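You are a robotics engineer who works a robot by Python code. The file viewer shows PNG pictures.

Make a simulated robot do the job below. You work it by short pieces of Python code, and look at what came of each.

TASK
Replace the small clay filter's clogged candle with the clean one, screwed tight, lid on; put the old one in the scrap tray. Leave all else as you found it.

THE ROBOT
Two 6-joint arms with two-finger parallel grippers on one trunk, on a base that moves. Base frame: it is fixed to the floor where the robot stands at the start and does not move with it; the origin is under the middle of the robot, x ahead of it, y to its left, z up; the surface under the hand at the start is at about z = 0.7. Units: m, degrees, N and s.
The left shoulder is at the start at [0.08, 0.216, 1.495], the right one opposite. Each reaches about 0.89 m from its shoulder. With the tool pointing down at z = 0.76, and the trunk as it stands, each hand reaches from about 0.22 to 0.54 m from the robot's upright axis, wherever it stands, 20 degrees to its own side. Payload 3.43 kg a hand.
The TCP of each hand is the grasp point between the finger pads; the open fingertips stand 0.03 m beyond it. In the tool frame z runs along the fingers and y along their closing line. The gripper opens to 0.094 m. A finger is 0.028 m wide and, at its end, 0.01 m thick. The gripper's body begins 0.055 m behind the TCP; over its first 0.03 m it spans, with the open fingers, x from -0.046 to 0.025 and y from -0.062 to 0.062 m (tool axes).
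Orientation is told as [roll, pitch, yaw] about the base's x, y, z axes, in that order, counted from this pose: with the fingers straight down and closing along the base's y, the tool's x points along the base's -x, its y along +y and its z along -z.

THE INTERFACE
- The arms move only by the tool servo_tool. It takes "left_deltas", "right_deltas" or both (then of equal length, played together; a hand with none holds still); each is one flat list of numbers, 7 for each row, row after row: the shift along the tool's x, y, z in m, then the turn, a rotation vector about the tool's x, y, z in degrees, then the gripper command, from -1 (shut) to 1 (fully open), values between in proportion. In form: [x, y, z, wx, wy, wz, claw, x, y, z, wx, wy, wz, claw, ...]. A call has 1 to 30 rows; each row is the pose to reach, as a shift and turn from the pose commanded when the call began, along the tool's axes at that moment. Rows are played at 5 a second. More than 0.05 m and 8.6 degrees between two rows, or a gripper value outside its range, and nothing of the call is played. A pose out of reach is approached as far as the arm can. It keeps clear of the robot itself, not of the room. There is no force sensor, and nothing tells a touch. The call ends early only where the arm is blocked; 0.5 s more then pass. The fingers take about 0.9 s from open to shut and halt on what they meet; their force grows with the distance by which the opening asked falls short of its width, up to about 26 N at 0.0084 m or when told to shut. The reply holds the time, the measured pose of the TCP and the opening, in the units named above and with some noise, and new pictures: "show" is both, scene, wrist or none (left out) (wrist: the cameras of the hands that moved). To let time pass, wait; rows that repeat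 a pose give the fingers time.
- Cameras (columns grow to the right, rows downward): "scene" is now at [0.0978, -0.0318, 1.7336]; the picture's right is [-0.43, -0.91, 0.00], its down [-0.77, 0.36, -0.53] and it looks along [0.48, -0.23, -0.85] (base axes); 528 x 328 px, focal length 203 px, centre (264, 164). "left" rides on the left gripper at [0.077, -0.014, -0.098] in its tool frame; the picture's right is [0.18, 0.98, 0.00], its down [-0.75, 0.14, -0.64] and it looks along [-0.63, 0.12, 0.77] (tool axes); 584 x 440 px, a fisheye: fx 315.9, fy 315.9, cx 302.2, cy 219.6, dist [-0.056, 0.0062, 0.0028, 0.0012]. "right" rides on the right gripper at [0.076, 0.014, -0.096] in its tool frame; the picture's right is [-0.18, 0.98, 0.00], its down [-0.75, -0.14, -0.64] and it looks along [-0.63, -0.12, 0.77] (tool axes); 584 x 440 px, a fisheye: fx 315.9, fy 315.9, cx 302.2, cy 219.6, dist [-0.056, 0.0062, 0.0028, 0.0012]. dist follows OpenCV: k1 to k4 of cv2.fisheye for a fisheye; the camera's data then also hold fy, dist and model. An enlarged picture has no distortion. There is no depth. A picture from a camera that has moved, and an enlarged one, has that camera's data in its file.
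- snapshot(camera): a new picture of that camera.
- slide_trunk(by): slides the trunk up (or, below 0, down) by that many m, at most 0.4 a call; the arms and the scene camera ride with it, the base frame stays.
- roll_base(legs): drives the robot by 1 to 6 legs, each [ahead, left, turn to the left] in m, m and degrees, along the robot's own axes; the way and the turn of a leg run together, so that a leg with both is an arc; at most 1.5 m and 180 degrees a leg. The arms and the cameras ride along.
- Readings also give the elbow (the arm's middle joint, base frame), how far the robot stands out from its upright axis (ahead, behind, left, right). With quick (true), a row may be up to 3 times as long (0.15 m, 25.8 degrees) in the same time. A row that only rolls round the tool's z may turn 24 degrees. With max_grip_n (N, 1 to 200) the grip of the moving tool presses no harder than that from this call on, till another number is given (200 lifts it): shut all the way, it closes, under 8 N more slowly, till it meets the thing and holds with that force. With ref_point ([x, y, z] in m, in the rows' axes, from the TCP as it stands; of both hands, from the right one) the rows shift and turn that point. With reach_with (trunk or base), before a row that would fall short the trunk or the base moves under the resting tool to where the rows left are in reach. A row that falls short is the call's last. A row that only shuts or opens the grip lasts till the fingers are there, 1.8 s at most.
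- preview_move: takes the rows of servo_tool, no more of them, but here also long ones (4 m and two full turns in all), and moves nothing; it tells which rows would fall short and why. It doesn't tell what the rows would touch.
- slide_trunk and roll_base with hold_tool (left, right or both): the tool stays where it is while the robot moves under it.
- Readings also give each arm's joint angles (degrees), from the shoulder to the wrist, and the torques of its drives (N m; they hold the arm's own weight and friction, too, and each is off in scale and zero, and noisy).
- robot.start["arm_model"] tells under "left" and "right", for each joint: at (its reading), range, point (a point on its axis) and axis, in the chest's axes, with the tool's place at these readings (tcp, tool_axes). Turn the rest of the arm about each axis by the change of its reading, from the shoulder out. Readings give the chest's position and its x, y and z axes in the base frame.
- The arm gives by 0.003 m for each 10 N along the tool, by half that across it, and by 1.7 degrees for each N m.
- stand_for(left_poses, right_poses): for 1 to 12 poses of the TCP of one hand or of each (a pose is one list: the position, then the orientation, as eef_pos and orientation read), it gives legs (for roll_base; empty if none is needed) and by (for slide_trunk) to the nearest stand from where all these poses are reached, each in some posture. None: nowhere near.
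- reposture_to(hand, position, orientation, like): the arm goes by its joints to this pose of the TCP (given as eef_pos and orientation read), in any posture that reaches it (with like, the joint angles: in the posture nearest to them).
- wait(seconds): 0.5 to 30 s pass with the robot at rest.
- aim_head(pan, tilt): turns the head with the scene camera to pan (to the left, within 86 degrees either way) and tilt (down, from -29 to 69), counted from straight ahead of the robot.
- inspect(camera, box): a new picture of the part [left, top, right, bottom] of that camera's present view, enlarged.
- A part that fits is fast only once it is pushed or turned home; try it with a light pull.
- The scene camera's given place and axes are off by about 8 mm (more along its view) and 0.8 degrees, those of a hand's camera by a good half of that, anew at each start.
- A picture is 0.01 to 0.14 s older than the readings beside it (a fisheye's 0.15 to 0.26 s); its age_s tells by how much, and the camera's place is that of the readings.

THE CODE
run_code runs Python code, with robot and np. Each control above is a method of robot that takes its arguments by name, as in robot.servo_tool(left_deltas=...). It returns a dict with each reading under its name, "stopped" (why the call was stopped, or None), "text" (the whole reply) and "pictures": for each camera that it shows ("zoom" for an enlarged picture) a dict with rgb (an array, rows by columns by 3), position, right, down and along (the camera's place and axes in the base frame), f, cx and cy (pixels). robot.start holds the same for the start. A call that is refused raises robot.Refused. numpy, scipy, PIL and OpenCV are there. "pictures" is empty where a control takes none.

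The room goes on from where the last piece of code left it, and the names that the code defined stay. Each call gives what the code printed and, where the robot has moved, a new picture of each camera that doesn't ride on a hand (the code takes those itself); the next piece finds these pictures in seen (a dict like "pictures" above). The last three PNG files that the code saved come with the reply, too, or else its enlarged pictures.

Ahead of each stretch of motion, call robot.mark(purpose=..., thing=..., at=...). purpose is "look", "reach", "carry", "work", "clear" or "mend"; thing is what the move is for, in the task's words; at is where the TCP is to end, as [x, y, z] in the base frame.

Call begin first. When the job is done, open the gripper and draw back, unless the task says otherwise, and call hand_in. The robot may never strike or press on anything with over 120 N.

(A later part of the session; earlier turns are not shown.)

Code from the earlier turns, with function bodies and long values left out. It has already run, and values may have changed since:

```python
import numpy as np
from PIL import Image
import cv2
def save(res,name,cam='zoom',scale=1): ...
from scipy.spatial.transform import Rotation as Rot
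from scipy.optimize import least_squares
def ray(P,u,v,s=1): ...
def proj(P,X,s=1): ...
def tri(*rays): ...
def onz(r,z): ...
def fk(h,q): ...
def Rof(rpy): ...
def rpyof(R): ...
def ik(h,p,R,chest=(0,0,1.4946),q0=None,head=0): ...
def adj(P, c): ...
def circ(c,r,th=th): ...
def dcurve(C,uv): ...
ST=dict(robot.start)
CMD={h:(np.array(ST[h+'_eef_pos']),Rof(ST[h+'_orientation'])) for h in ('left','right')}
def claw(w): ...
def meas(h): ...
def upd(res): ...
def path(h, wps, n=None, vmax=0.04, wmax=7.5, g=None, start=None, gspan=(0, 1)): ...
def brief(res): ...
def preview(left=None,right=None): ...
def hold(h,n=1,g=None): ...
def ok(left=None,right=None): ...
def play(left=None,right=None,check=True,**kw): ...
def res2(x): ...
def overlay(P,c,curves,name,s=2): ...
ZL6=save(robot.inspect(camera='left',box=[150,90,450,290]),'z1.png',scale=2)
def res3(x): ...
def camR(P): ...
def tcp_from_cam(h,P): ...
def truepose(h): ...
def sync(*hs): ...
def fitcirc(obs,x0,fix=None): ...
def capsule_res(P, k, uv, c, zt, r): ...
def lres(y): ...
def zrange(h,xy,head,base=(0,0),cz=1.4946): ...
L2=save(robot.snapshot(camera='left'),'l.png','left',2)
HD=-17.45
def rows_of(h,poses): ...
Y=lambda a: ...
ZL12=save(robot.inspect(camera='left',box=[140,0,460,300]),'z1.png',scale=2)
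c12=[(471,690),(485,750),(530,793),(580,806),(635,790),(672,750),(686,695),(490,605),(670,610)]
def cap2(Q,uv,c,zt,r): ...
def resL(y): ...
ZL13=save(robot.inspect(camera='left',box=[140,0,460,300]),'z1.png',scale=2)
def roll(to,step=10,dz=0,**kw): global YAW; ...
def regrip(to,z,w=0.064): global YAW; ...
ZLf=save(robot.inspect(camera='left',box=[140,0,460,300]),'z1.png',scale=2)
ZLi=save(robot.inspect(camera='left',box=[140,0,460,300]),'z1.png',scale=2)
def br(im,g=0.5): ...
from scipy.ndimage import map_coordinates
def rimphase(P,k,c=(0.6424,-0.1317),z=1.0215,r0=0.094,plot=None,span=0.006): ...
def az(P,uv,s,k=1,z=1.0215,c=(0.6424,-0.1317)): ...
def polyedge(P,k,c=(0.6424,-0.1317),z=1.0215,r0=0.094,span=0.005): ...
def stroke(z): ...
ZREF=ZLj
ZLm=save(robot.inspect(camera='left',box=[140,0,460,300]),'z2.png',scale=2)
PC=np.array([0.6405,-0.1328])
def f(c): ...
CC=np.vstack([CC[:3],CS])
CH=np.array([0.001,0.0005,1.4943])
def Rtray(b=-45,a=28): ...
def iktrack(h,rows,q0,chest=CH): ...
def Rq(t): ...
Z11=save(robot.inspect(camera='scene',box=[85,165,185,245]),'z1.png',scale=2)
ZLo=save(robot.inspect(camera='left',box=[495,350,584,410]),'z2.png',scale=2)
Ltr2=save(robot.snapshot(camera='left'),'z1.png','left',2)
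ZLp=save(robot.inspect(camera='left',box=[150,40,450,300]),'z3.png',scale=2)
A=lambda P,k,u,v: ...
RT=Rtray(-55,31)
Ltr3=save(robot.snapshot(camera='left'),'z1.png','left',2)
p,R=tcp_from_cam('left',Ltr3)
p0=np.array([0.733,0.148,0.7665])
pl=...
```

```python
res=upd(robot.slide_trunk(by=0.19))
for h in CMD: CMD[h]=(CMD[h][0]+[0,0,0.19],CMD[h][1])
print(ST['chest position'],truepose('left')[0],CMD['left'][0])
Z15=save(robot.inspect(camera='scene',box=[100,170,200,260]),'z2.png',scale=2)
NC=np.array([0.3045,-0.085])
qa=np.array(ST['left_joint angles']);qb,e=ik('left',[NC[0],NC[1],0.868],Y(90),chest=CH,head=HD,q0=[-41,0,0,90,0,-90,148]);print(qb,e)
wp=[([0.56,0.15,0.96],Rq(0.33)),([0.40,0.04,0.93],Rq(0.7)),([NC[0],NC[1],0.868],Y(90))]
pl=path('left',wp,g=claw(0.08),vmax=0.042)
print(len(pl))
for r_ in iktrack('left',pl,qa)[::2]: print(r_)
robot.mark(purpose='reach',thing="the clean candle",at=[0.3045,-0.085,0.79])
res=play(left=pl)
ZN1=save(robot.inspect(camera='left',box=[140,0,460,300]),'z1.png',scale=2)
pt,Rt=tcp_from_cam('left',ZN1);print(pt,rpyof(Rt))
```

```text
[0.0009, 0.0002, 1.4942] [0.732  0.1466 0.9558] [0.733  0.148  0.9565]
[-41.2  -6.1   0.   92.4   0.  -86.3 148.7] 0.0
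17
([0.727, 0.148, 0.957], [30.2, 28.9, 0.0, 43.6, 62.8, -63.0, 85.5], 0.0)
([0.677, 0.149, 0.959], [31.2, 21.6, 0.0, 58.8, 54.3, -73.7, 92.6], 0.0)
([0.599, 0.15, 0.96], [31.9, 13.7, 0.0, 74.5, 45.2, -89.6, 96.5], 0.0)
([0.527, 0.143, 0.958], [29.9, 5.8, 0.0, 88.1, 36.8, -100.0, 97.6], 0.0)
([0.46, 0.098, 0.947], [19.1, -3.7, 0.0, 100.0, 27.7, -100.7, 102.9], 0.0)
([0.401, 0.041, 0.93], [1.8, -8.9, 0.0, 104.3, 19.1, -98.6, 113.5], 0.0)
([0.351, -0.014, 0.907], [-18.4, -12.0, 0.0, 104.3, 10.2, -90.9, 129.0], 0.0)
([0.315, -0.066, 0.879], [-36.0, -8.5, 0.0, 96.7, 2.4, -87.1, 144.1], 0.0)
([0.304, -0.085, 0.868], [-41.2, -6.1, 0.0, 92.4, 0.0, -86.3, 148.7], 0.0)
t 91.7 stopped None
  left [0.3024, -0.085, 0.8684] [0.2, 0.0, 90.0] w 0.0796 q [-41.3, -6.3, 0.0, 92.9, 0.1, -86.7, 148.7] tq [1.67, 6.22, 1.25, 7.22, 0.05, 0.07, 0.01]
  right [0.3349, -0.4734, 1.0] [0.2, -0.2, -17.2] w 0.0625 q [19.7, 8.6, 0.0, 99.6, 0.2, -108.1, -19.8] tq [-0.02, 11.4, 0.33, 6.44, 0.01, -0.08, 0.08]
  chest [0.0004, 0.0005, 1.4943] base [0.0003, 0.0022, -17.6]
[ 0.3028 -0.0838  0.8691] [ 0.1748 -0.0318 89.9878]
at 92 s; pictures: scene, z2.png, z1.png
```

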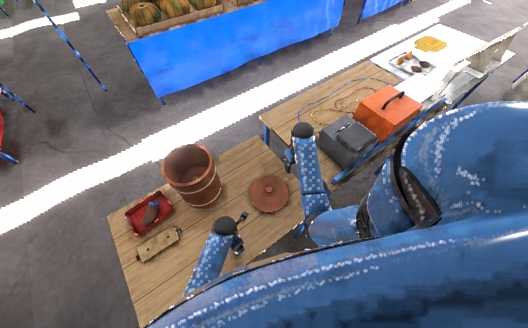

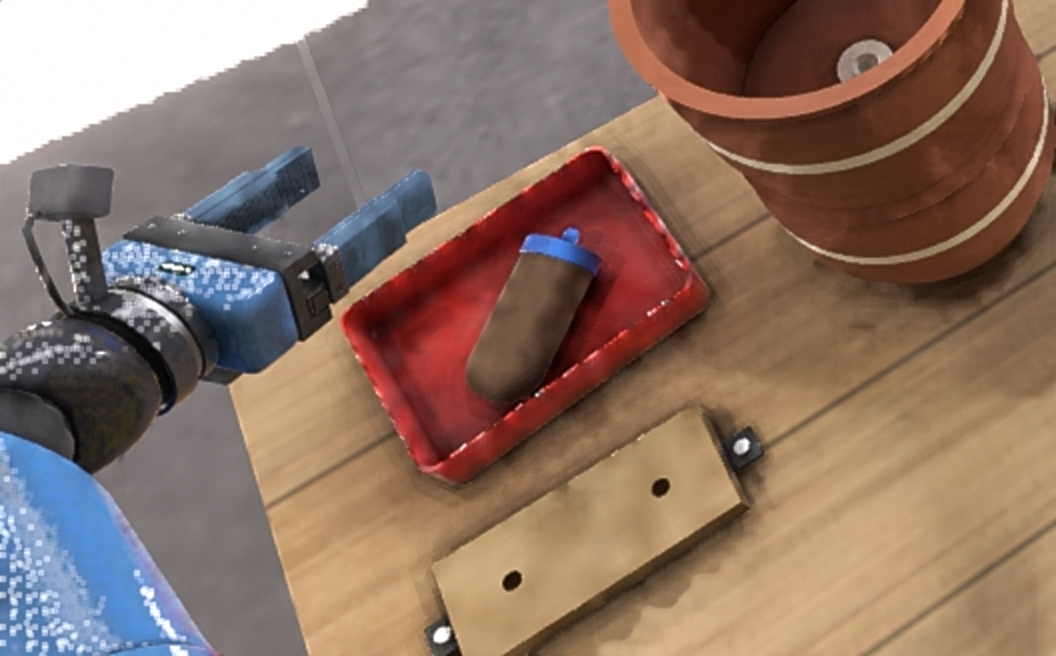

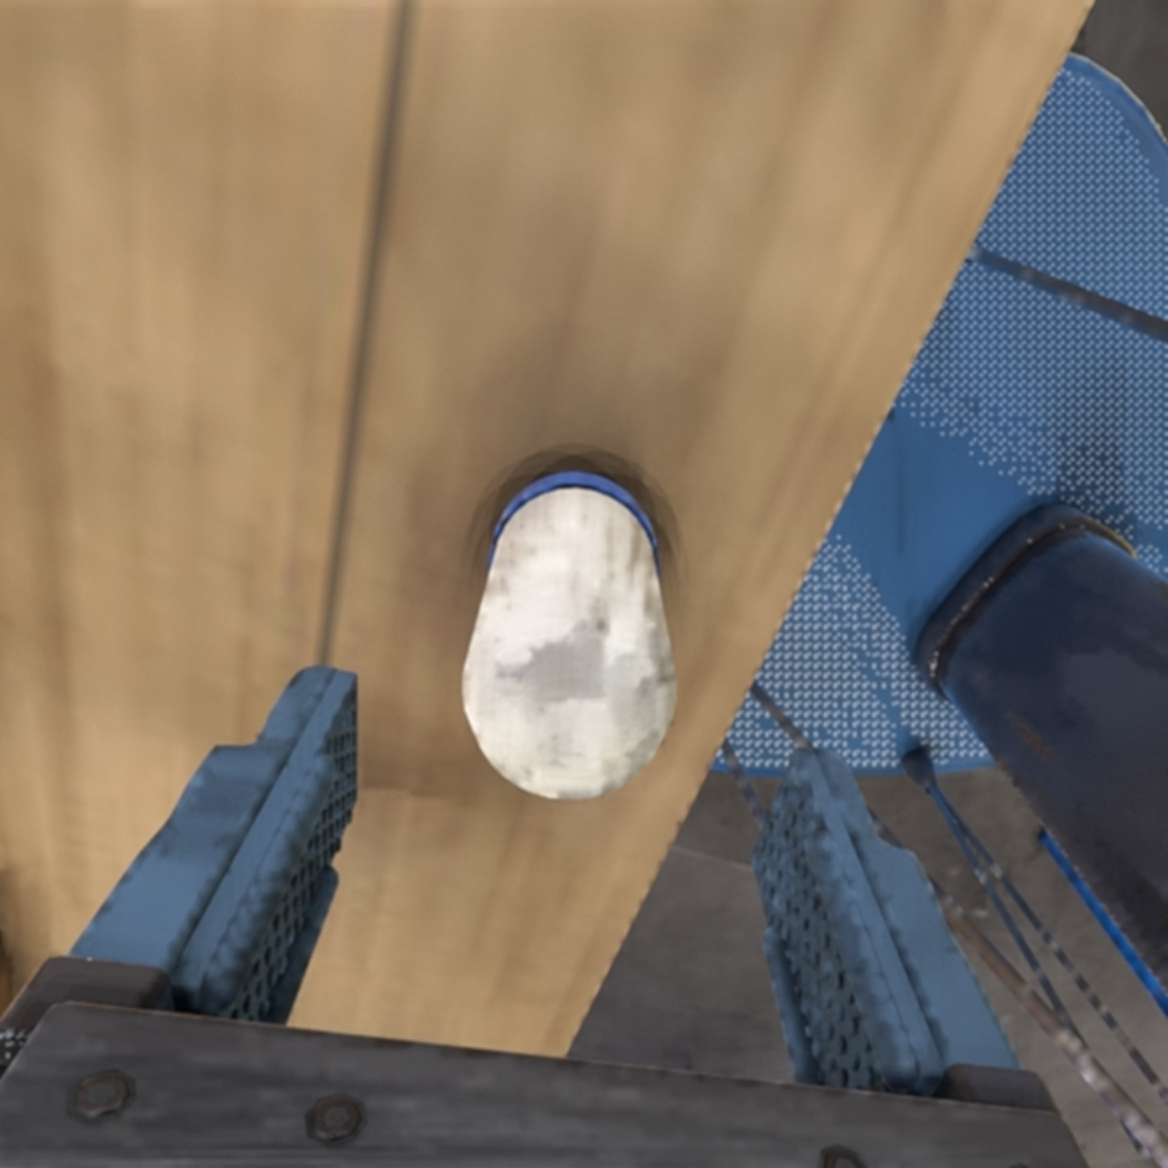

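```python
cN=[(462,685),(476,740),(520,787),(570,799),(625,783),(662,745),(677,690),(483,595),(665,610)]
bN=[(493,540),(505,510),(535,482),(574,472),(615,483),(643,510),(657,545)]
b12=[(500,540),(515,508),(545,485),(582,477),(620,488),(650,515),(663,548)]
def fitc(P,uv,ring,x0,zt):
    Q=adj(P,CC[1])
    def f(y): return np.r_[cap2(Q,uv,y[:2],y[2],0.0247)/0.3,dcurve(proj(Q,circ([y[0],y[1],y[2]-0.1145],0.0266),2),np.array(ring,float))/1.5,(y[2]-zt)/0.002]
    s=least_squares(f,[*x0,zt],x_scale=0.01);p,R=tcp_from_cam('left',P);return s.x,R.T@(s.x-p),round(float(np.sqrt(np.mean(s.fun**2))),2)
print('old',fitc(ZL12,c12,b12,[0.642,-0.132],0.9985))
print('new',fitc(ZN1,cN,bN,[0.305,-0.085],0.818))
print('old in hand',fitc(ZL13,[(425,975),(470,1025),(575,1055),(660,1025),(700,985),(452,740),(693,740)],[(465,645),(485,595),(530,558),(575,548),(620,558),(660,595),(682,645)],[0.642,-0.132],0.9985))
```

```text
old (array([ 0.6418, -0.1314,  0.999 ]), array([-0.0028,  0.0018,  0.0447]), 0.68)
new (array([ 0.3028, -0.082 ,  0.8232]), array([-0.0018, -0.0001,  0.0459]), 0.81)
old in hand (array([ 0.6405, -0.1326,  0.999 ]), array([-0.0009,  0.0008, -0.0277]), 1.12)
at 92 s; pictures: none, as the robot has not moved
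```

```python
cO=[(560,158),(620,190),(660,260),(630,297),(590,294),(450,247),(450,131),(400,119)]
bO=[(325,101),(305,120),(303,150),(315,182),(345,210)]
def f(y):
    o=[]
    for P,uv,ring,w,sh in((ZN1,cN,bN,1,0),(ZLo,cO,bO,0.4,1)):
        Q=adj(P,CC[1]);z=y[:3]+sh*y[3:6]
        o+=[w*cap2(Q,uv,z[:2],z[2],0.0247)/0.3,dcurve(proj(Q,circ([z[0],z[1],z[2]-0.1145],0.0266),2),np.array(ring,float))/1.5]
    return np.concatenate(o+[y[3:6]/0.002])
s=least_squares(f,[0.303,-0.082,0.82,0,0,0],x_scale=0.01);print(s.x,np.sqrt(np.mean(s.fun**2)),np.sqrt(np.diag(np.linalg.inv(s.jac.T@s.jac))))
```

```text
[ 0.3028 -0.0823  0.8237 -0.0005 -0.006   0.0011] 0.835195789257716 [0.0001 0.0003 0.0005 0.0011 0.0009 0.0011]
at 92 s; pictures: none, as the robot has not moved
```

```python
p,R=CMD['left'];pg=p+R@[-0.0006,-0.0009,0.0731];print(pg)
pl=path('left',[(pg,R)],n=6,g=claw(0.064))
pl+=[(pg,R,claw(0.056)),(pg,R,claw(0.048)),(pg,R,-1.0),(pg,R,-1.0)]
res=play(left=pl)
ZN2=save(robot.inspect(camera='left',box=[140,0,460,300]),'z1.png',scale=2)
pt,Rt=tcp_from_cam('left',ZN2);print(pt,rpyof(Rt))
Image.fromarray(cv2.resize(((ZN2['rgb'].astype(int)+br(ZL13['rgb'],0.6))//2).astype(np.uint8),None,fx=2,fy=2,interpolation=cv2.INTER_CUBIC)).save('z2.png')
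```

```text
[ 0.3054 -0.0844  0.7949]
t 95.2 stopped None
  left [0.3037, -0.0846, 0.7947] [0.2, 0.0, 90.1] w 0.0474 q [-41.1, -2.7, 0.0, 75.5, 0.1, -72.8, 148.5] tq [1.86, 7.57, 1.25, 5.95, -0.06, -0.06, 0.05]
  right [0.3352, -0.4737, 0.9998] [0.2, -0.2, -17.2] w 0.0625 q [19.7, 8.6, 0.0, 99.6, 0.2, -108.1, -19.8] tq [0.25, 11.32, 0.51, 6.49, -0.01, -0.13, 0.05]
  chest [0.0008, -0.0, 1.4943] base [0.0003, 0.0022, -17.6]
[ 0.305  -0.0839  0.7956] [ 0.2061 -0.1255 89.9476]
at 95 s; pictures: scene, z1.png, z2.png
```

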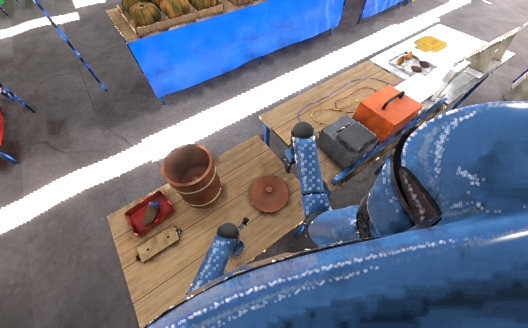

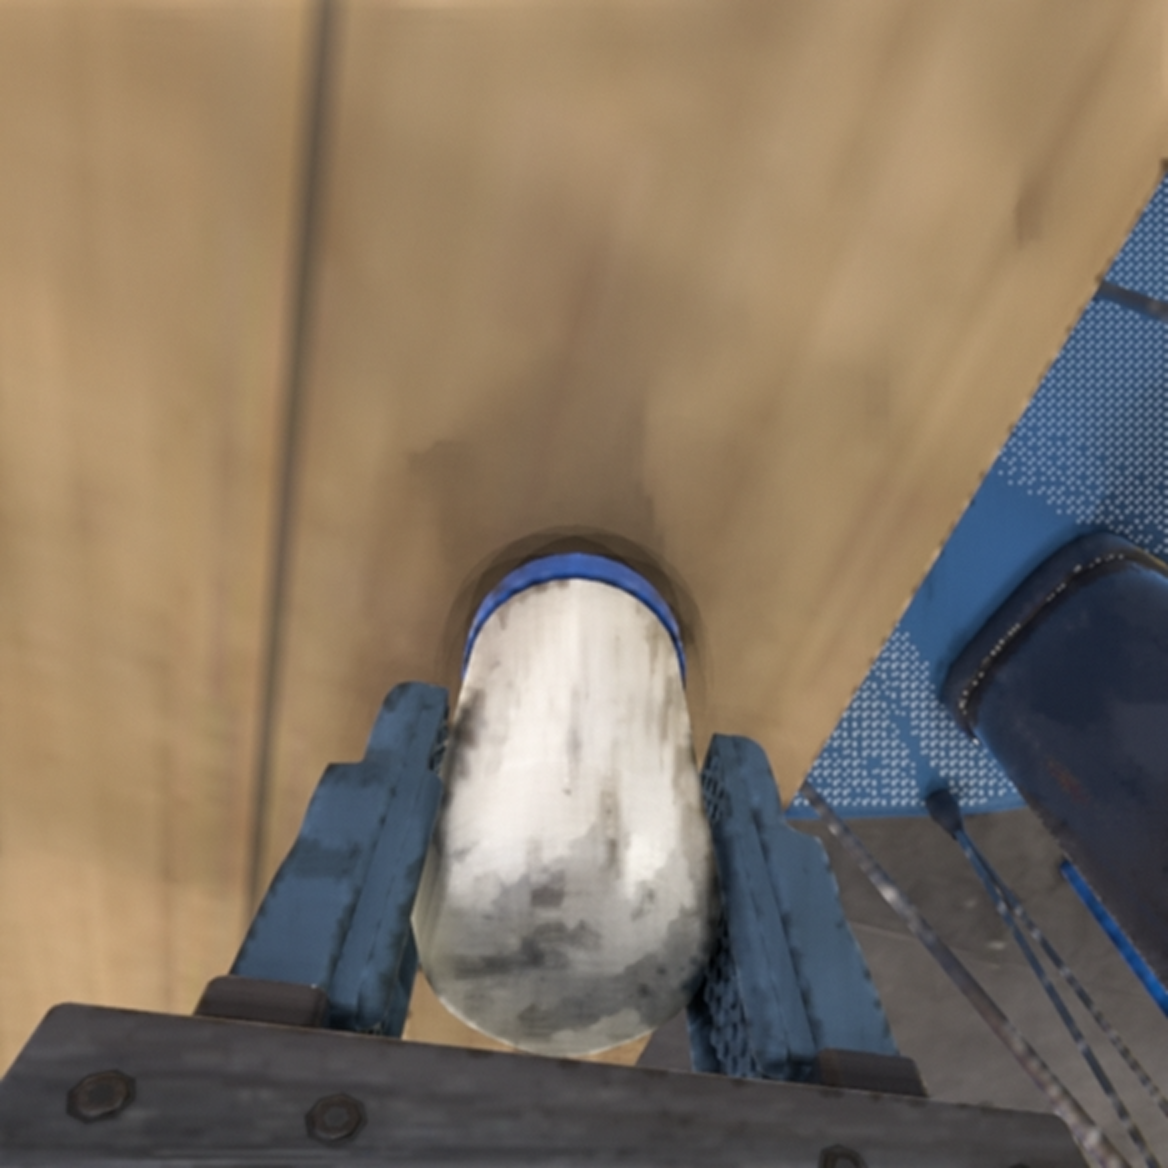

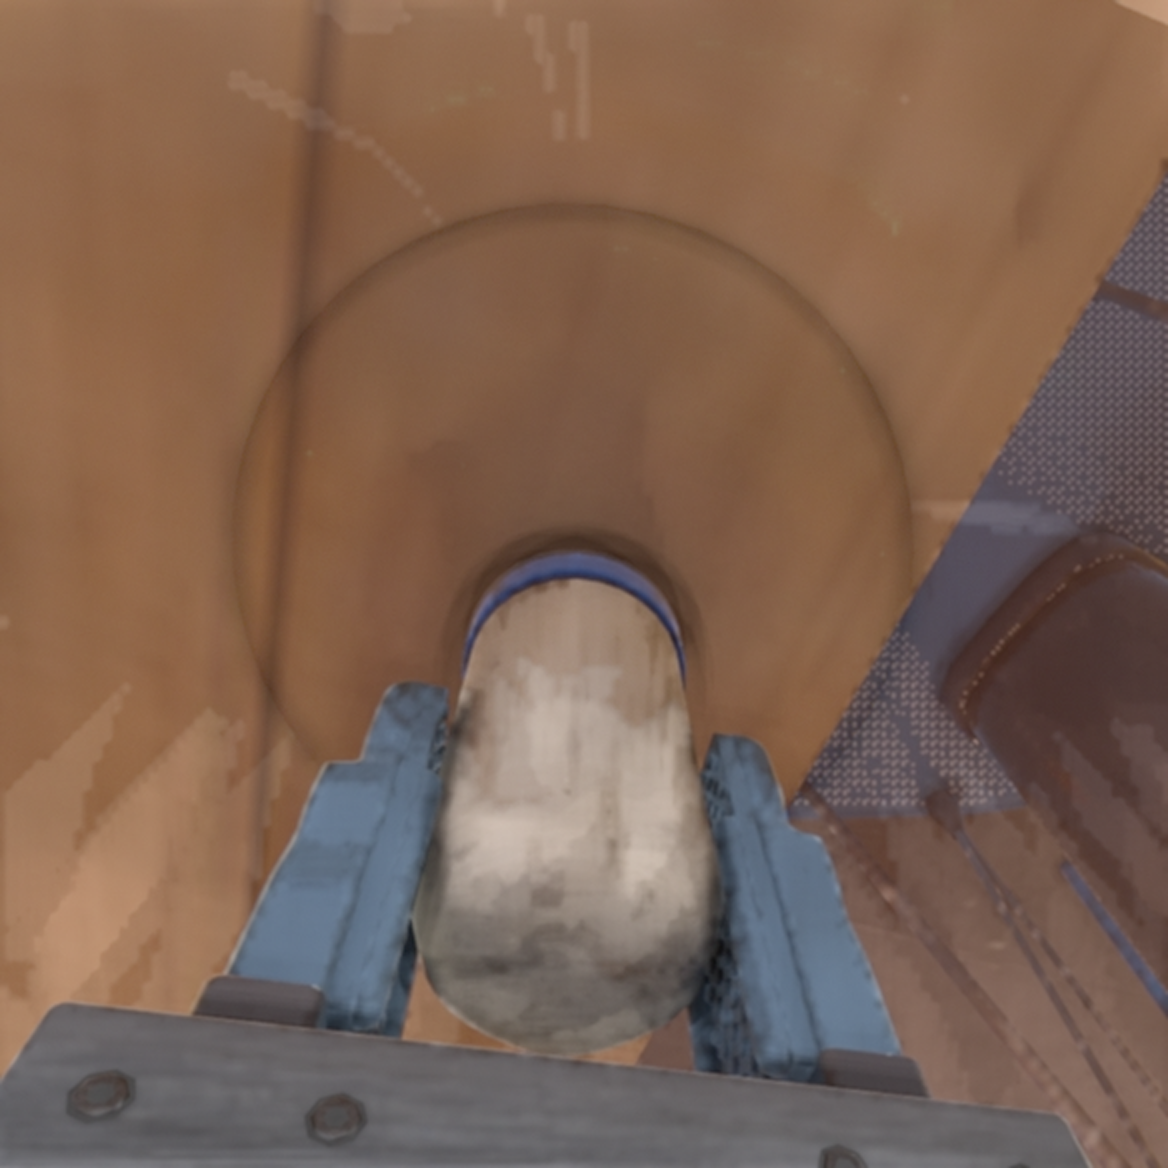

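```python
def tilt(a,yaw,b=-32): 
    return Rot.from_rotvec(np.radians(a)*np.array([np.sin(np.radians(b)),-np.cos(np.radians(b)),0])).as_matrix()@Y(yaw)
print(tilt(15,100)[:,2])
AXc=np.array([0.6428,-0.1321])
wp=[([0.307,-0.085,0.85],tilt(0,92)),([0.375,-0.095,1.02],tilt(14,103)),([0.465,-0.11,1.135],tilt(17,114)),([0.56,-0.122,1.15],tilt(10,123)),([0.635,-0.131,1.125],tilt(1,130)),([AXc[0],AXc[1],1.07],Y(132)),([AXc[0],AXc[1],1.0],Y(132))]
pl=path('left',wp,vmax=0.038)
cs=np.array([[r_*np.cos(a),r_*np.sin(a),z] for r_,z in((0.005,0.1025),(0.027,0.0875),(0.027,0.07),(0.025,0.04)) for a in np.linspace(0,2*np.pi,12)])
def clear(p,R):
    X=p+cs@R.T;rr=np.hypot(*(X[:,:2]-PC).T);return np.hypot(np.maximum(np.abs(rr-0.098)-0.009,0),np.maximum(X[:,2]-1.022,0)).min()
dense=path('left',wp,n=200);print(len(pl),'clearance',min(clear(p,R) for p,R,g in dense))
tr=iktrack('left',pl,ST['left_joint angles']);print([ (r_[1][5],r_[1][6],r_[2]) for r_ in tr])
robot.mark(purpose='carry',thing="the clean candle",at=[0.6428,-0.1321,0.977])
res=play(left=pl);YAW=132.0
ZN3=save(robot.inspect(camera='left',box=[140,0,460,300]),'z1.png',scale=2)
pt,Rt=tcp_from_cam('left',ZN3);print(pt,rpyof(Rt))
ZN4=save(robot.inspect(camera='left',box=[230,70,360,200]),'z2.png',scale=2)
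```

```text
[ 0.2195 -0.1372 -0.9659]
23 clearance 0.023413965247830678
[(-73.3, 148.6, 0.0), (-75.7, 149.1, 0.0), (-79.6, 149.7, 0.0), (-84.1, 151.0, 0.0), (-87.7, 152.8, 0.0), (-91.3, 153.8, 0.0), (-94.6, 154.1, 0.0), (-97.7, 154.2, 0.0), (-101.1, 154.4, 0.0), (-106.5, 154.6, 0.0), (-111.4, 154.9, 0.0), (-114.4, 155.3, 0.0), (-115.0, 156.2, 2.0), (-115.0, 157.3, 6.5), (-115.0, 158.6, 6.0), (-114.9, 159.9, 0.0), (-110.9, 161.6, 0.0), (-106.3, 163.1, 0.0), (-99.7, 164.1, 0.0), (-94.7, 164.1, 0.0), (-90.7, 164.1, 0.0), (-88.2, 164.1, 0.0), (-87.3, 164.1, 0.0)]
PREVIEW left hand would fall short: row 14, 15, 16 (row 14: joint 5 at its end (1 is at the shoulder); short by 0.039 m and 5.0 degrees; another posture of the arm reaches the last pose; with reach_with the robot looks for a place from which the rows are in reach)
Traceback (most recent call last):
  File "code55", line 14, in <module>
    res=play(left=pl);YAW=132.0
  File "code11", line 13, in play
    if not ok(**d): raise RuntimeError('would fall short')
                    ^^^^^^^^^^^^^^^^^^^^^^^^^^^^^^^^^^^^^^
RuntimeError: would fall short
at 95 s; pictures: scene
```

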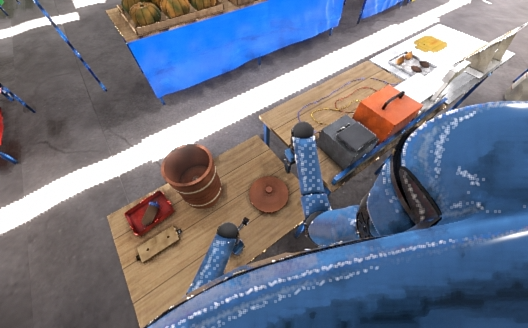

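```python
wp=[([0.307,-0.085,0.85],tilt(0,92)),([0.375,-0.095,1.02],tilt(16,103)),([0.465,-0.11,1.13],tilt(24,114)),([0.56,-0.122,1.147],tilt(16,123)),([0.632,-0.131,1.125],tilt(3,130)),([AXc[0],AXc[1],1.07],Y(132)),([AXc[0],AXc[1],1.0],Y(132))]
pl=path('left',wp,vmax=0.038)
dense=path('left',wp,n=200);cl=min(clear(p,R) for p,R,g in dense);print(len(pl),'clearance',cl)
tr=iktrack('left',pl,ST['left_joint angles']);print([ (r_[1][5],r_[2]) for r_ in tr])
assert cl>0.018
res=play(left=pl);YAW=132.0
ZN3=save(robot.inspect(camera='left',box=[140,0,460,300]),'z1.png',scale=2)
pt,Rt=tcp_from_cam('left',ZN3);print(pt,rpyof(Rt))
ZN4=save(robot.inspect(camera='left',box=[230,70,360,200]),'z2.png',scale=2)
```

```text
23 clearance 0.0209227616575144
[(-73.3, 0.0), (-75.7, 0.0), (-79.6, 0.0), (-83.9, 0.0), (-87.2, 0.0), (-90.3, 0.0), (-93.2, 0.0), (-95.7, 0.0), (-98.2, 0.0), (-101.9, 0.0), (-105.3, 0.0), (-106.9, 0.0), (-108.0, 0.0), (-110.6, 0.0), (-111.4, 0.0), (-111.7, 0.0), (-109.8, 0.0), (-105.8, 0.0), (-99.6, 0.0), (-94.7, 0.0), (-90.7, 0.0), (-88.2, 0.0), (-87.3, 0.0)]
t 100.2 stopped None
  left [0.6428, -0.1323, 0.9996] [-0.1, -0.2, 132.0] w 0.0474 q [-14.8, 43.7, 0.0, 43.7, -0.1, -87.6, 164.1] tq [1.51, 20.79, 0.91, 7.04, -0.16, -0.17, 0.12]
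  right [0.3353, -0.4736, 0.9999] [0.2, -0.2, -17.2] w 0.0625 q [19.7, 8.6, 0.0, 99.6, 0.2, -108.1, -19.8] tq [-0.23, 11.31, 0.45, 6.47, -0.03, -0.08, 0.06]
  chest [0.0009, 0.0002, 1.4943] base [0.0003, 0.0022, -17.6]
[ 0.6435 -0.1332  1.    ] [  0.1504  -0.2764 131.9459]
at 100 s; pictures: scene, z1.png, z2.png
```

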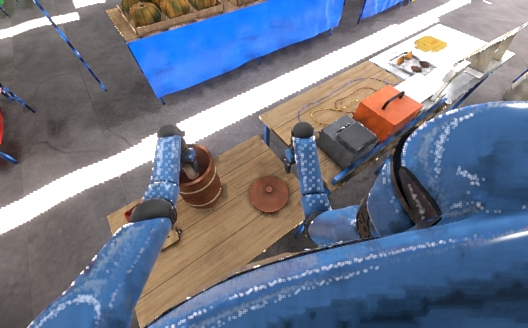

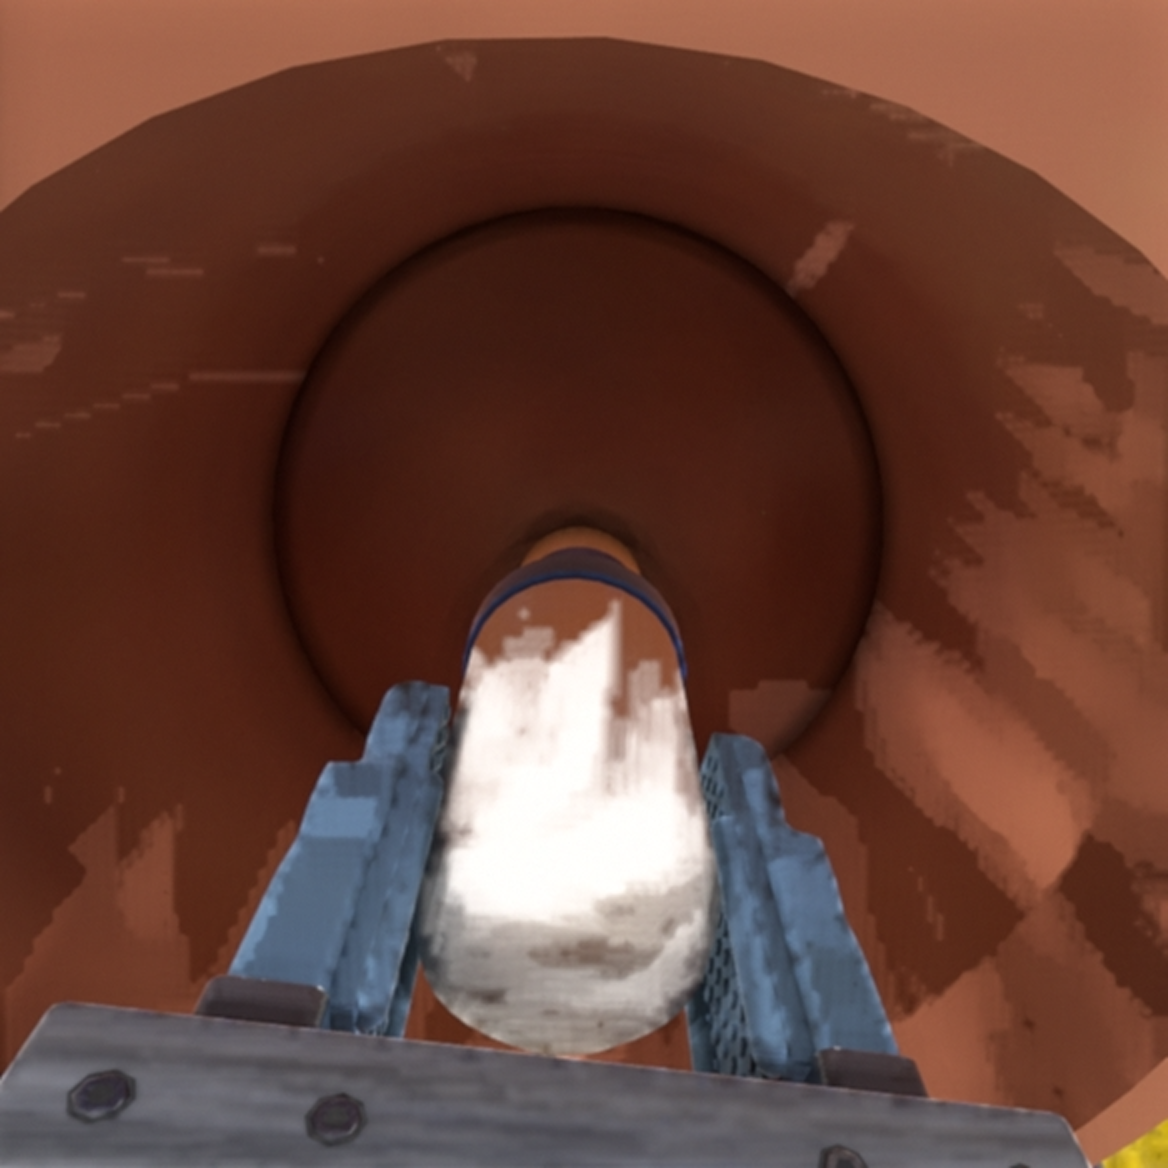

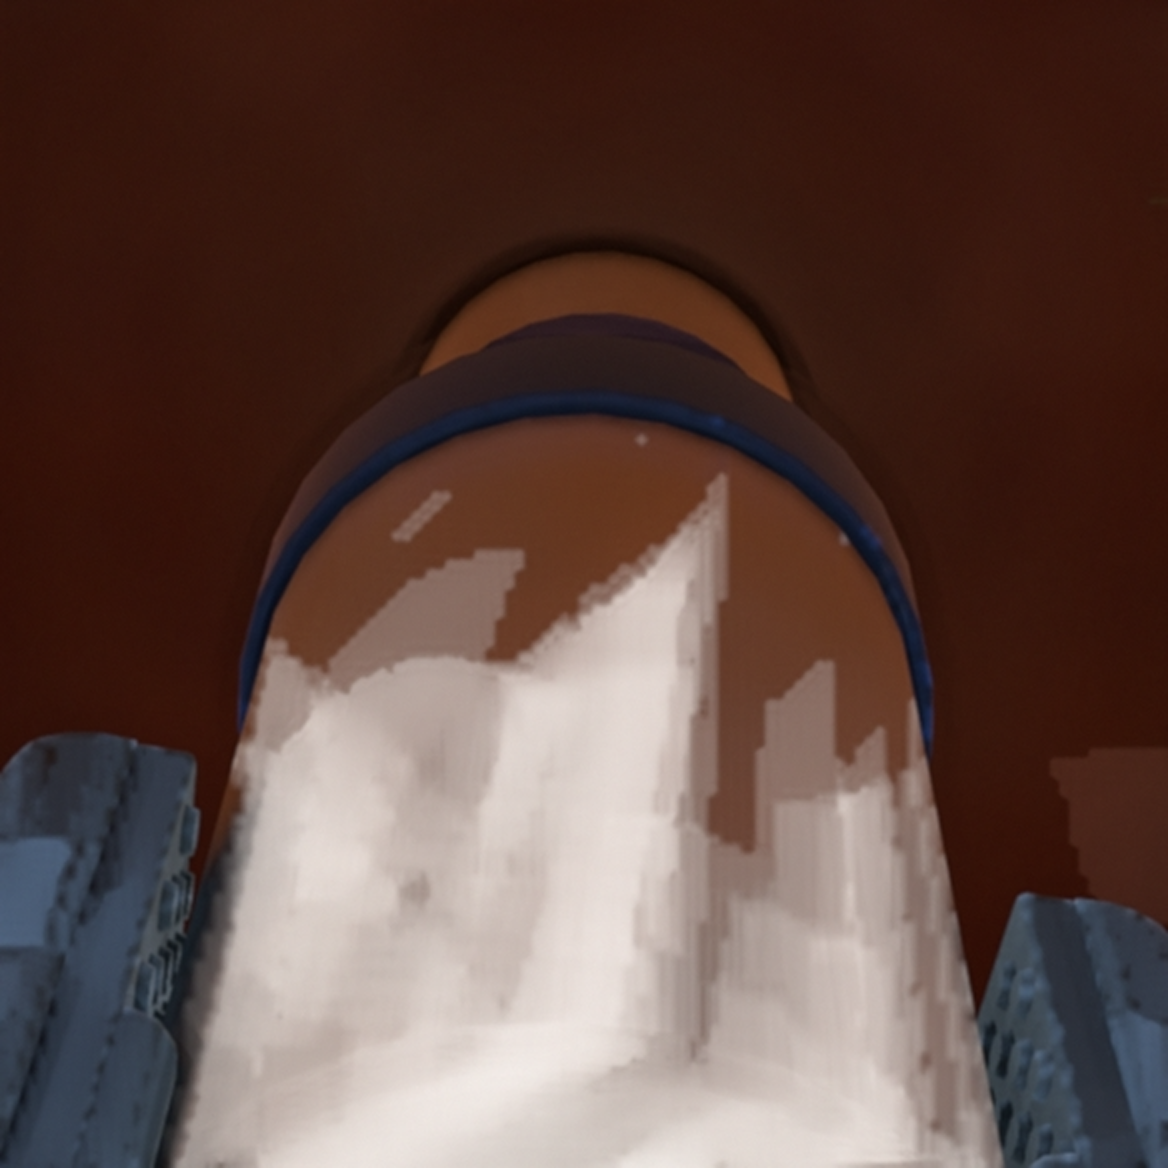

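```python
def floorfit(P,z0=0.869,r0=0.086):
    Q=adj(P,CC[1]);p,R=tcp_from_cam('left',P);g=cv2.GaussianBlur(P['rgb'][...,0].astype(np.float32),(0,0),1.0)
    X=np.array([0.6408,-0.1328,z0]);yaw=np.arctan2(R[1,0],R[0,0])
    for span in(0.008,0.004):
        uvs=[]
        for a in yaw+np.radians(np.arange(-125,126,3)):
            rs=np.linspace(r0-span,r0+span,121);uv=proj(Q,np.stack([X[0]+rs*np.cos(a),X[1]+rs*np.sin(a),X[2]+0*rs],1))
            v=map_coordinates(g,[uv[:,1],uv[:,0]],order=1);uvs.append(uv[np.argmin(v)])
        uvs=np.array(uvs)
        s=least_squares(lambda y:dcurve(proj(Q,circ(y,r0)),uvs),X,x_scale=0.01,loss='soft_l1',f_scale=0.5);X=s.x
    return X,R.T@(X-p),round(float(np.median(np.abs(s.fun))),2)
for n,P_ in(('start',ZL13),('326',ZLf),('652',ZLi),('free',ZREF),('now',ZN3)): print(n,floorfit(P_))
```

```text
start (array([ 0.6409, -0.1324,  0.8679]), array([-0.0006,  0.    ,  0.1033]), 0.36)
326 (array([ 0.6397, -0.1321,  0.8692]), array([-0.0005,  0.0004,  0.1048]), 0.26)
652 (array([ 0.6398, -0.1326,  0.8685]), array([-0.0006,  0.0004,  0.106 ]), 0.4)
free (array([ 0.6374, -0.1324,  0.8697]), array([ 0.0019, -0.0025,  0.1158]), 0.59)
now (array([ 0.6416, -0.133 ,  0.8671]), array([-0.0008,  0.001 ,  0.1329]), 0.27)
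at 100 s; pictures: none, as the robot has not moved
```

```python
p,R=CMD['left'];pi=p+R@[-0.0001,0.0006,0];pi[2]=0.9735
pl=path('left',[([pi[0],pi[1],0.988],R),(pi,R)],n=5)
res=play(left=pl+[pl[-1]])
ZN5=save(robot.inspect(camera='left',box=[140,0,460,300]),'z1.png',scale=2)
pt,Rt=tcp_from_cam('left',ZN5);print(CMD['left'][0],pt,rpyof(Rt),floorfit(ZN5))
```

```text
t 101.5 stopped None
  left [0.6405, -0.1341, 0.9753] [-0.2, -0.1, 132.0] w 0.0474 q [-14.9, 45.5, 0.0, 35.8, -0.1, -81.4, 164.2] tq [1.08, 18.48, 1.04, 4.58, 0.18, -0.28, 0.07]
  right [0.3344, -0.4733, 1.0003] [0.2, -0.2, -17.2] w 0.0625 q [19.7, 8.6, 0.0, 99.6, 0.2, -108.1, -19.8] tq [0.21, 10.95, 0.34, 6.19, -0.03, -0.03, 0.06]
  chest [0.0001, 0.0005, 1.4947] base [0.0003, 0.0022, -17.6]
[ 0.6423 -0.1324  0.9735] [ 0.6414 -0.1335  0.9768] [ -0.0473  -0.2084 131.8428] (array([ 0.64  , -0.1324,  0.8682]), array([-0.0013,  0.0004,  0.1086]), 0.27)
at 102 s; pictures: scene, z1.png
```

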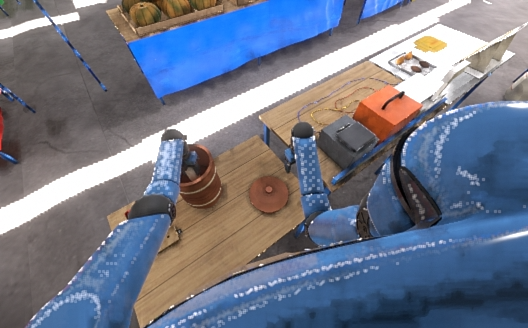

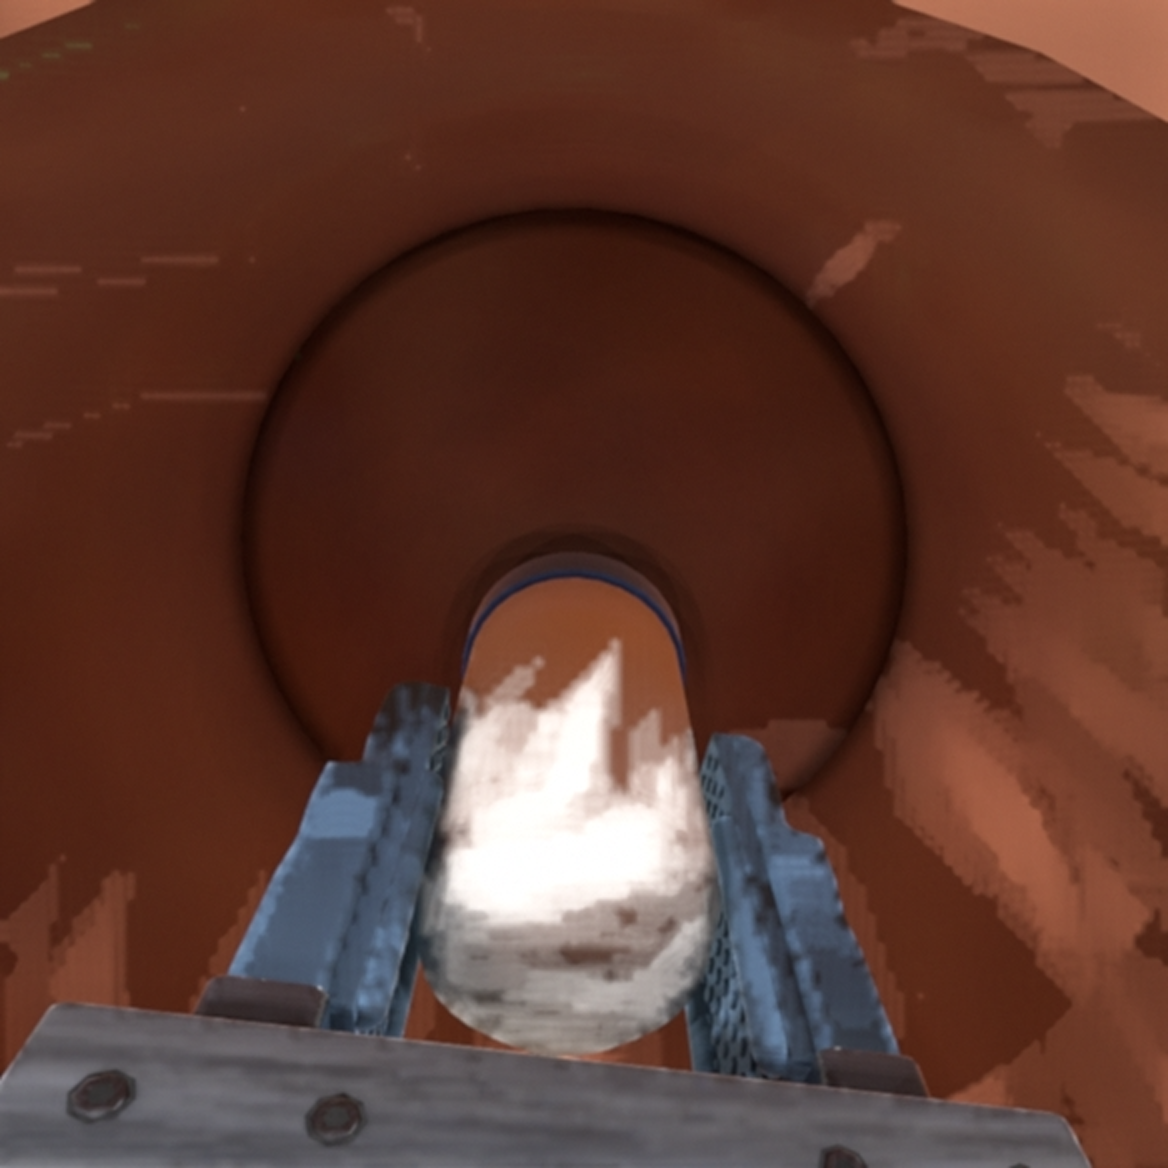

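```python
robot.mark(purpose='work',thing="the clean candle",at=[0.6423,-0.1324,0.971])
def look(name='z1.png'):
    P=save(robot.inspect(camera='left',box=[140,0,460,300]),name,scale=2);print('   floor',floorfit(P));return P
roll(-30,step=14);look()
roll(-194,step=17);ZN6=look()
```

```text
yaw -30 t 104.4 [ 0.6383 -0.1332  0.9755] [ -0.1   -0.16 -30.07] w 0.0474 q7 2.1 tq [1.17, 20.33, 1.08, 6.26, 0.15, 0.76, -0.06] None
   floor (array([ 0.6398, -0.1338,  0.8677]), array([-0.0013,  0.0005,  0.1078]), 0.45)
yaw -194 t 106.7 [ 0.6406 -0.1324  0.9757] [ -0.06  -0.15 166.03] w 0.0478 q7 -161.7 tq [0.93, 17.52, 1.21, 5.44, 0.14, -0.21, 0.07] None
   floor (array([ 0.6389, -0.1324,  0.8684]), array([-0.0013,  0.0004,  0.1073]), 0.26)
at 107 s; pictures: scene, z1.png
```

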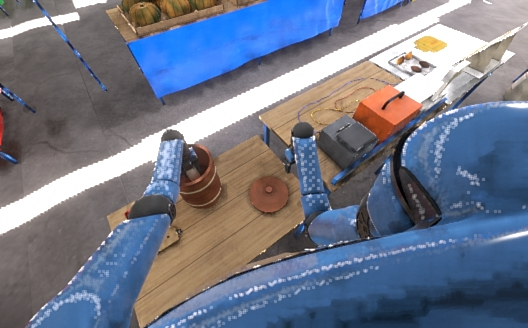

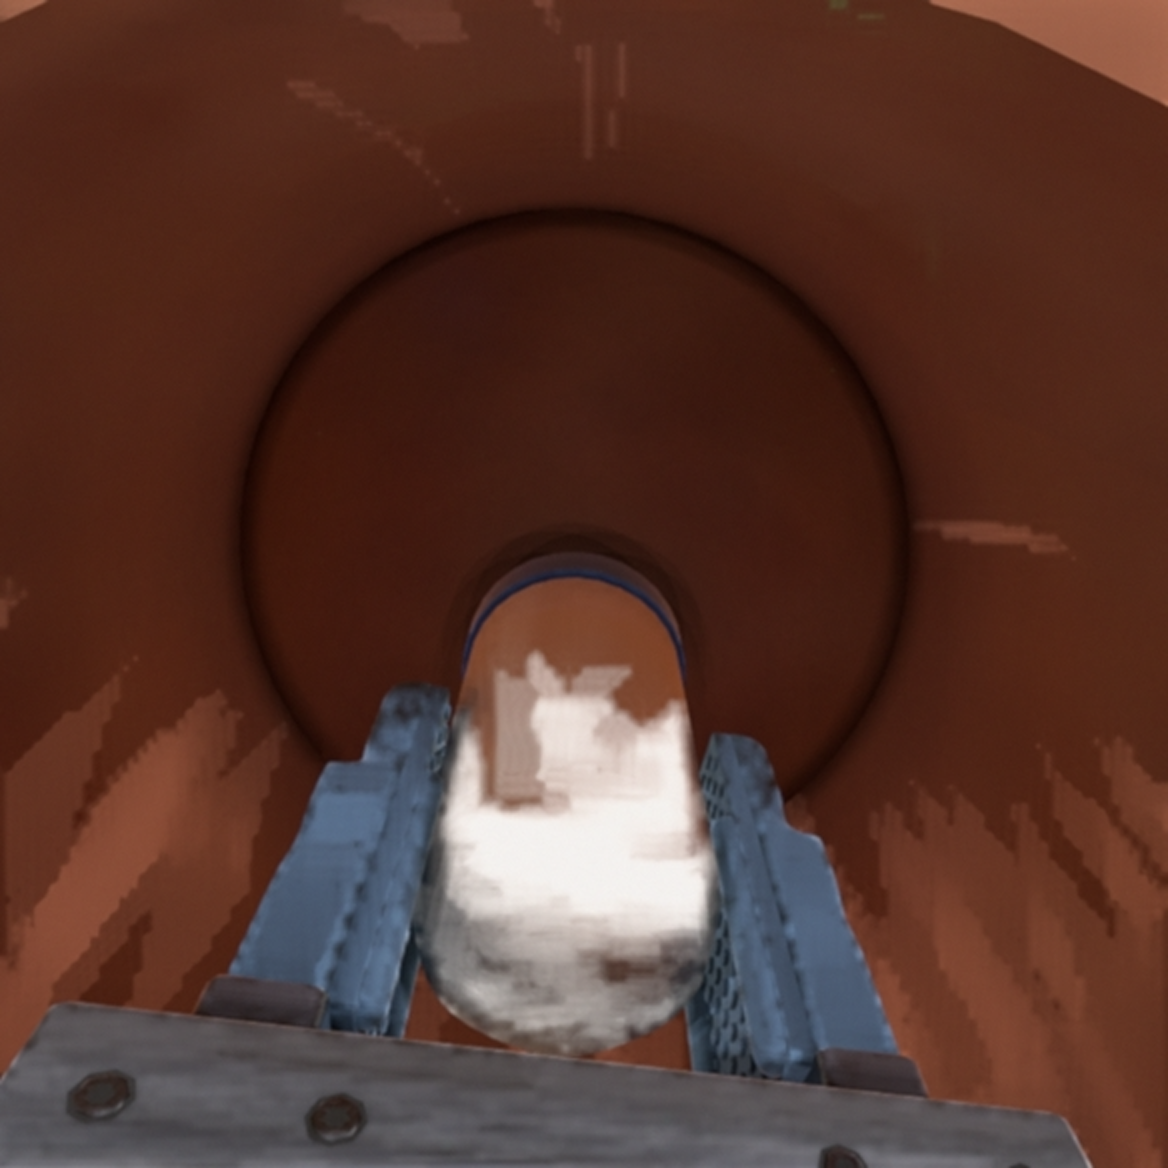

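```python
regrip(132,0.9742);look()
roll(-194,step=18);look()
regrip(132,0.9728);look()
roll(-120,step=18);ZN7=look()
```

```text
regrip 132 t 112.3 [ 0.6411 -0.1329  0.9733] [ -0.11  -0.22 131.99] w 0.0482 tq [0.12, 20.73, 1.01, 6.33, 0.43, -0.02, 0.11] None
   floor (array([ 0.6403, -0.1323,  0.8673]), array([-0.0006,  0.0003,  0.1059]), 0.36)
yaw -194 t 116.6 [ 0.6414 -0.1324  0.9734] [ -0.02  -0.16 166.13] w 0.0482 q7 -161.6 tq [1.4, 24.29, 0.69, 7.56, 0.16, 0.28, 0.0] None
   floor (array([ 0.6405, -0.1325,  0.8687]), array([-0.0006,  0.0004,  0.1047]), 0.31)
regrip 132 t 122.6 [ 0.6415 -0.133   0.9725] [  0.11  -0.   132.05] w 0.0482 tq [1.74, 19.15, 0.96, 5.86, 0.03, 0.41, 0.01] None
   floor (array([ 0.6408, -0.1328,  0.8675]), array([-0.0006,  0.0002,  0.105 ]), 0.26)
yaw -120 t 125.8 [ 0.6402 -0.1329  0.9725] [   0.05    0.08 -119.75] w 0.0482 q7 -87.5 tq [-0.03, 19.55, 0.66, 5.9, 0.14, 0.13, 0.12] None
   floor (array([ 0.6405, -0.1336,  0.8701]), array([-0.0005,  0.0005,  0.1025]), 0.48)
at 126 s; pictures: scene, z1.png
```

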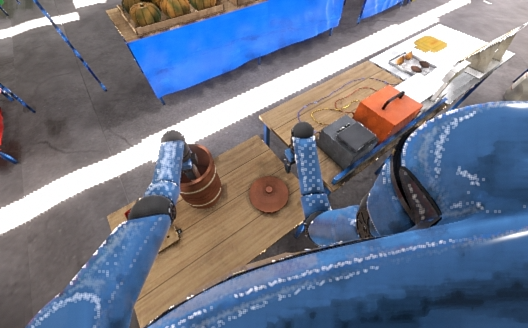

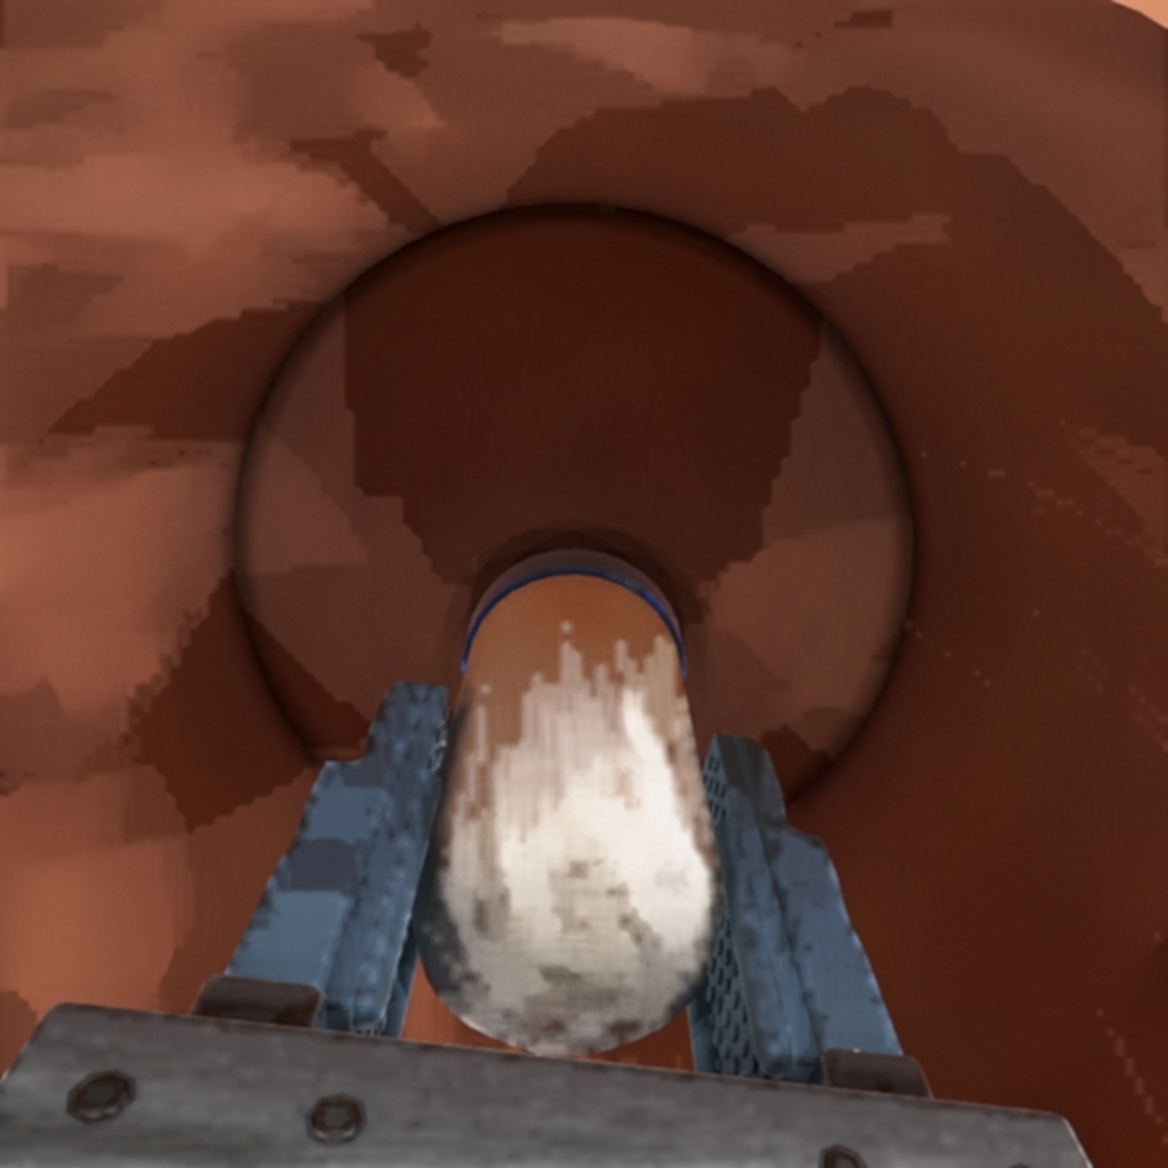

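```python
for to in(-160,-194):
    roll(to,step=10)
    if ST['left_joint torques'][6]<-0.25: break
ZN8=look()
```

```text
yaw -160 t 127.0 [ 0.6402 -0.1327  0.9724] [   0.13    0.03 -160.03] w 0.0482 q7 -127.7 tq [-0.29, 20.27, 1.27, 6.26, 0.51, 0.03, 0.02] None
yaw -194 t 128.1 [ 0.6411 -0.1321  0.9723] [  0.01   0.02 166.09] w 0.0482 q7 -161.6 tq [1.3, 19.85, 1.11, 5.92, -0.02, 0.15, 0.0] None
   floor (array([ 0.6406, -0.1322,  0.8685]), array([-0.0005,  0.0002,  0.1037]), 0.28)
at 128 s; pictures: scene, z1.png
```

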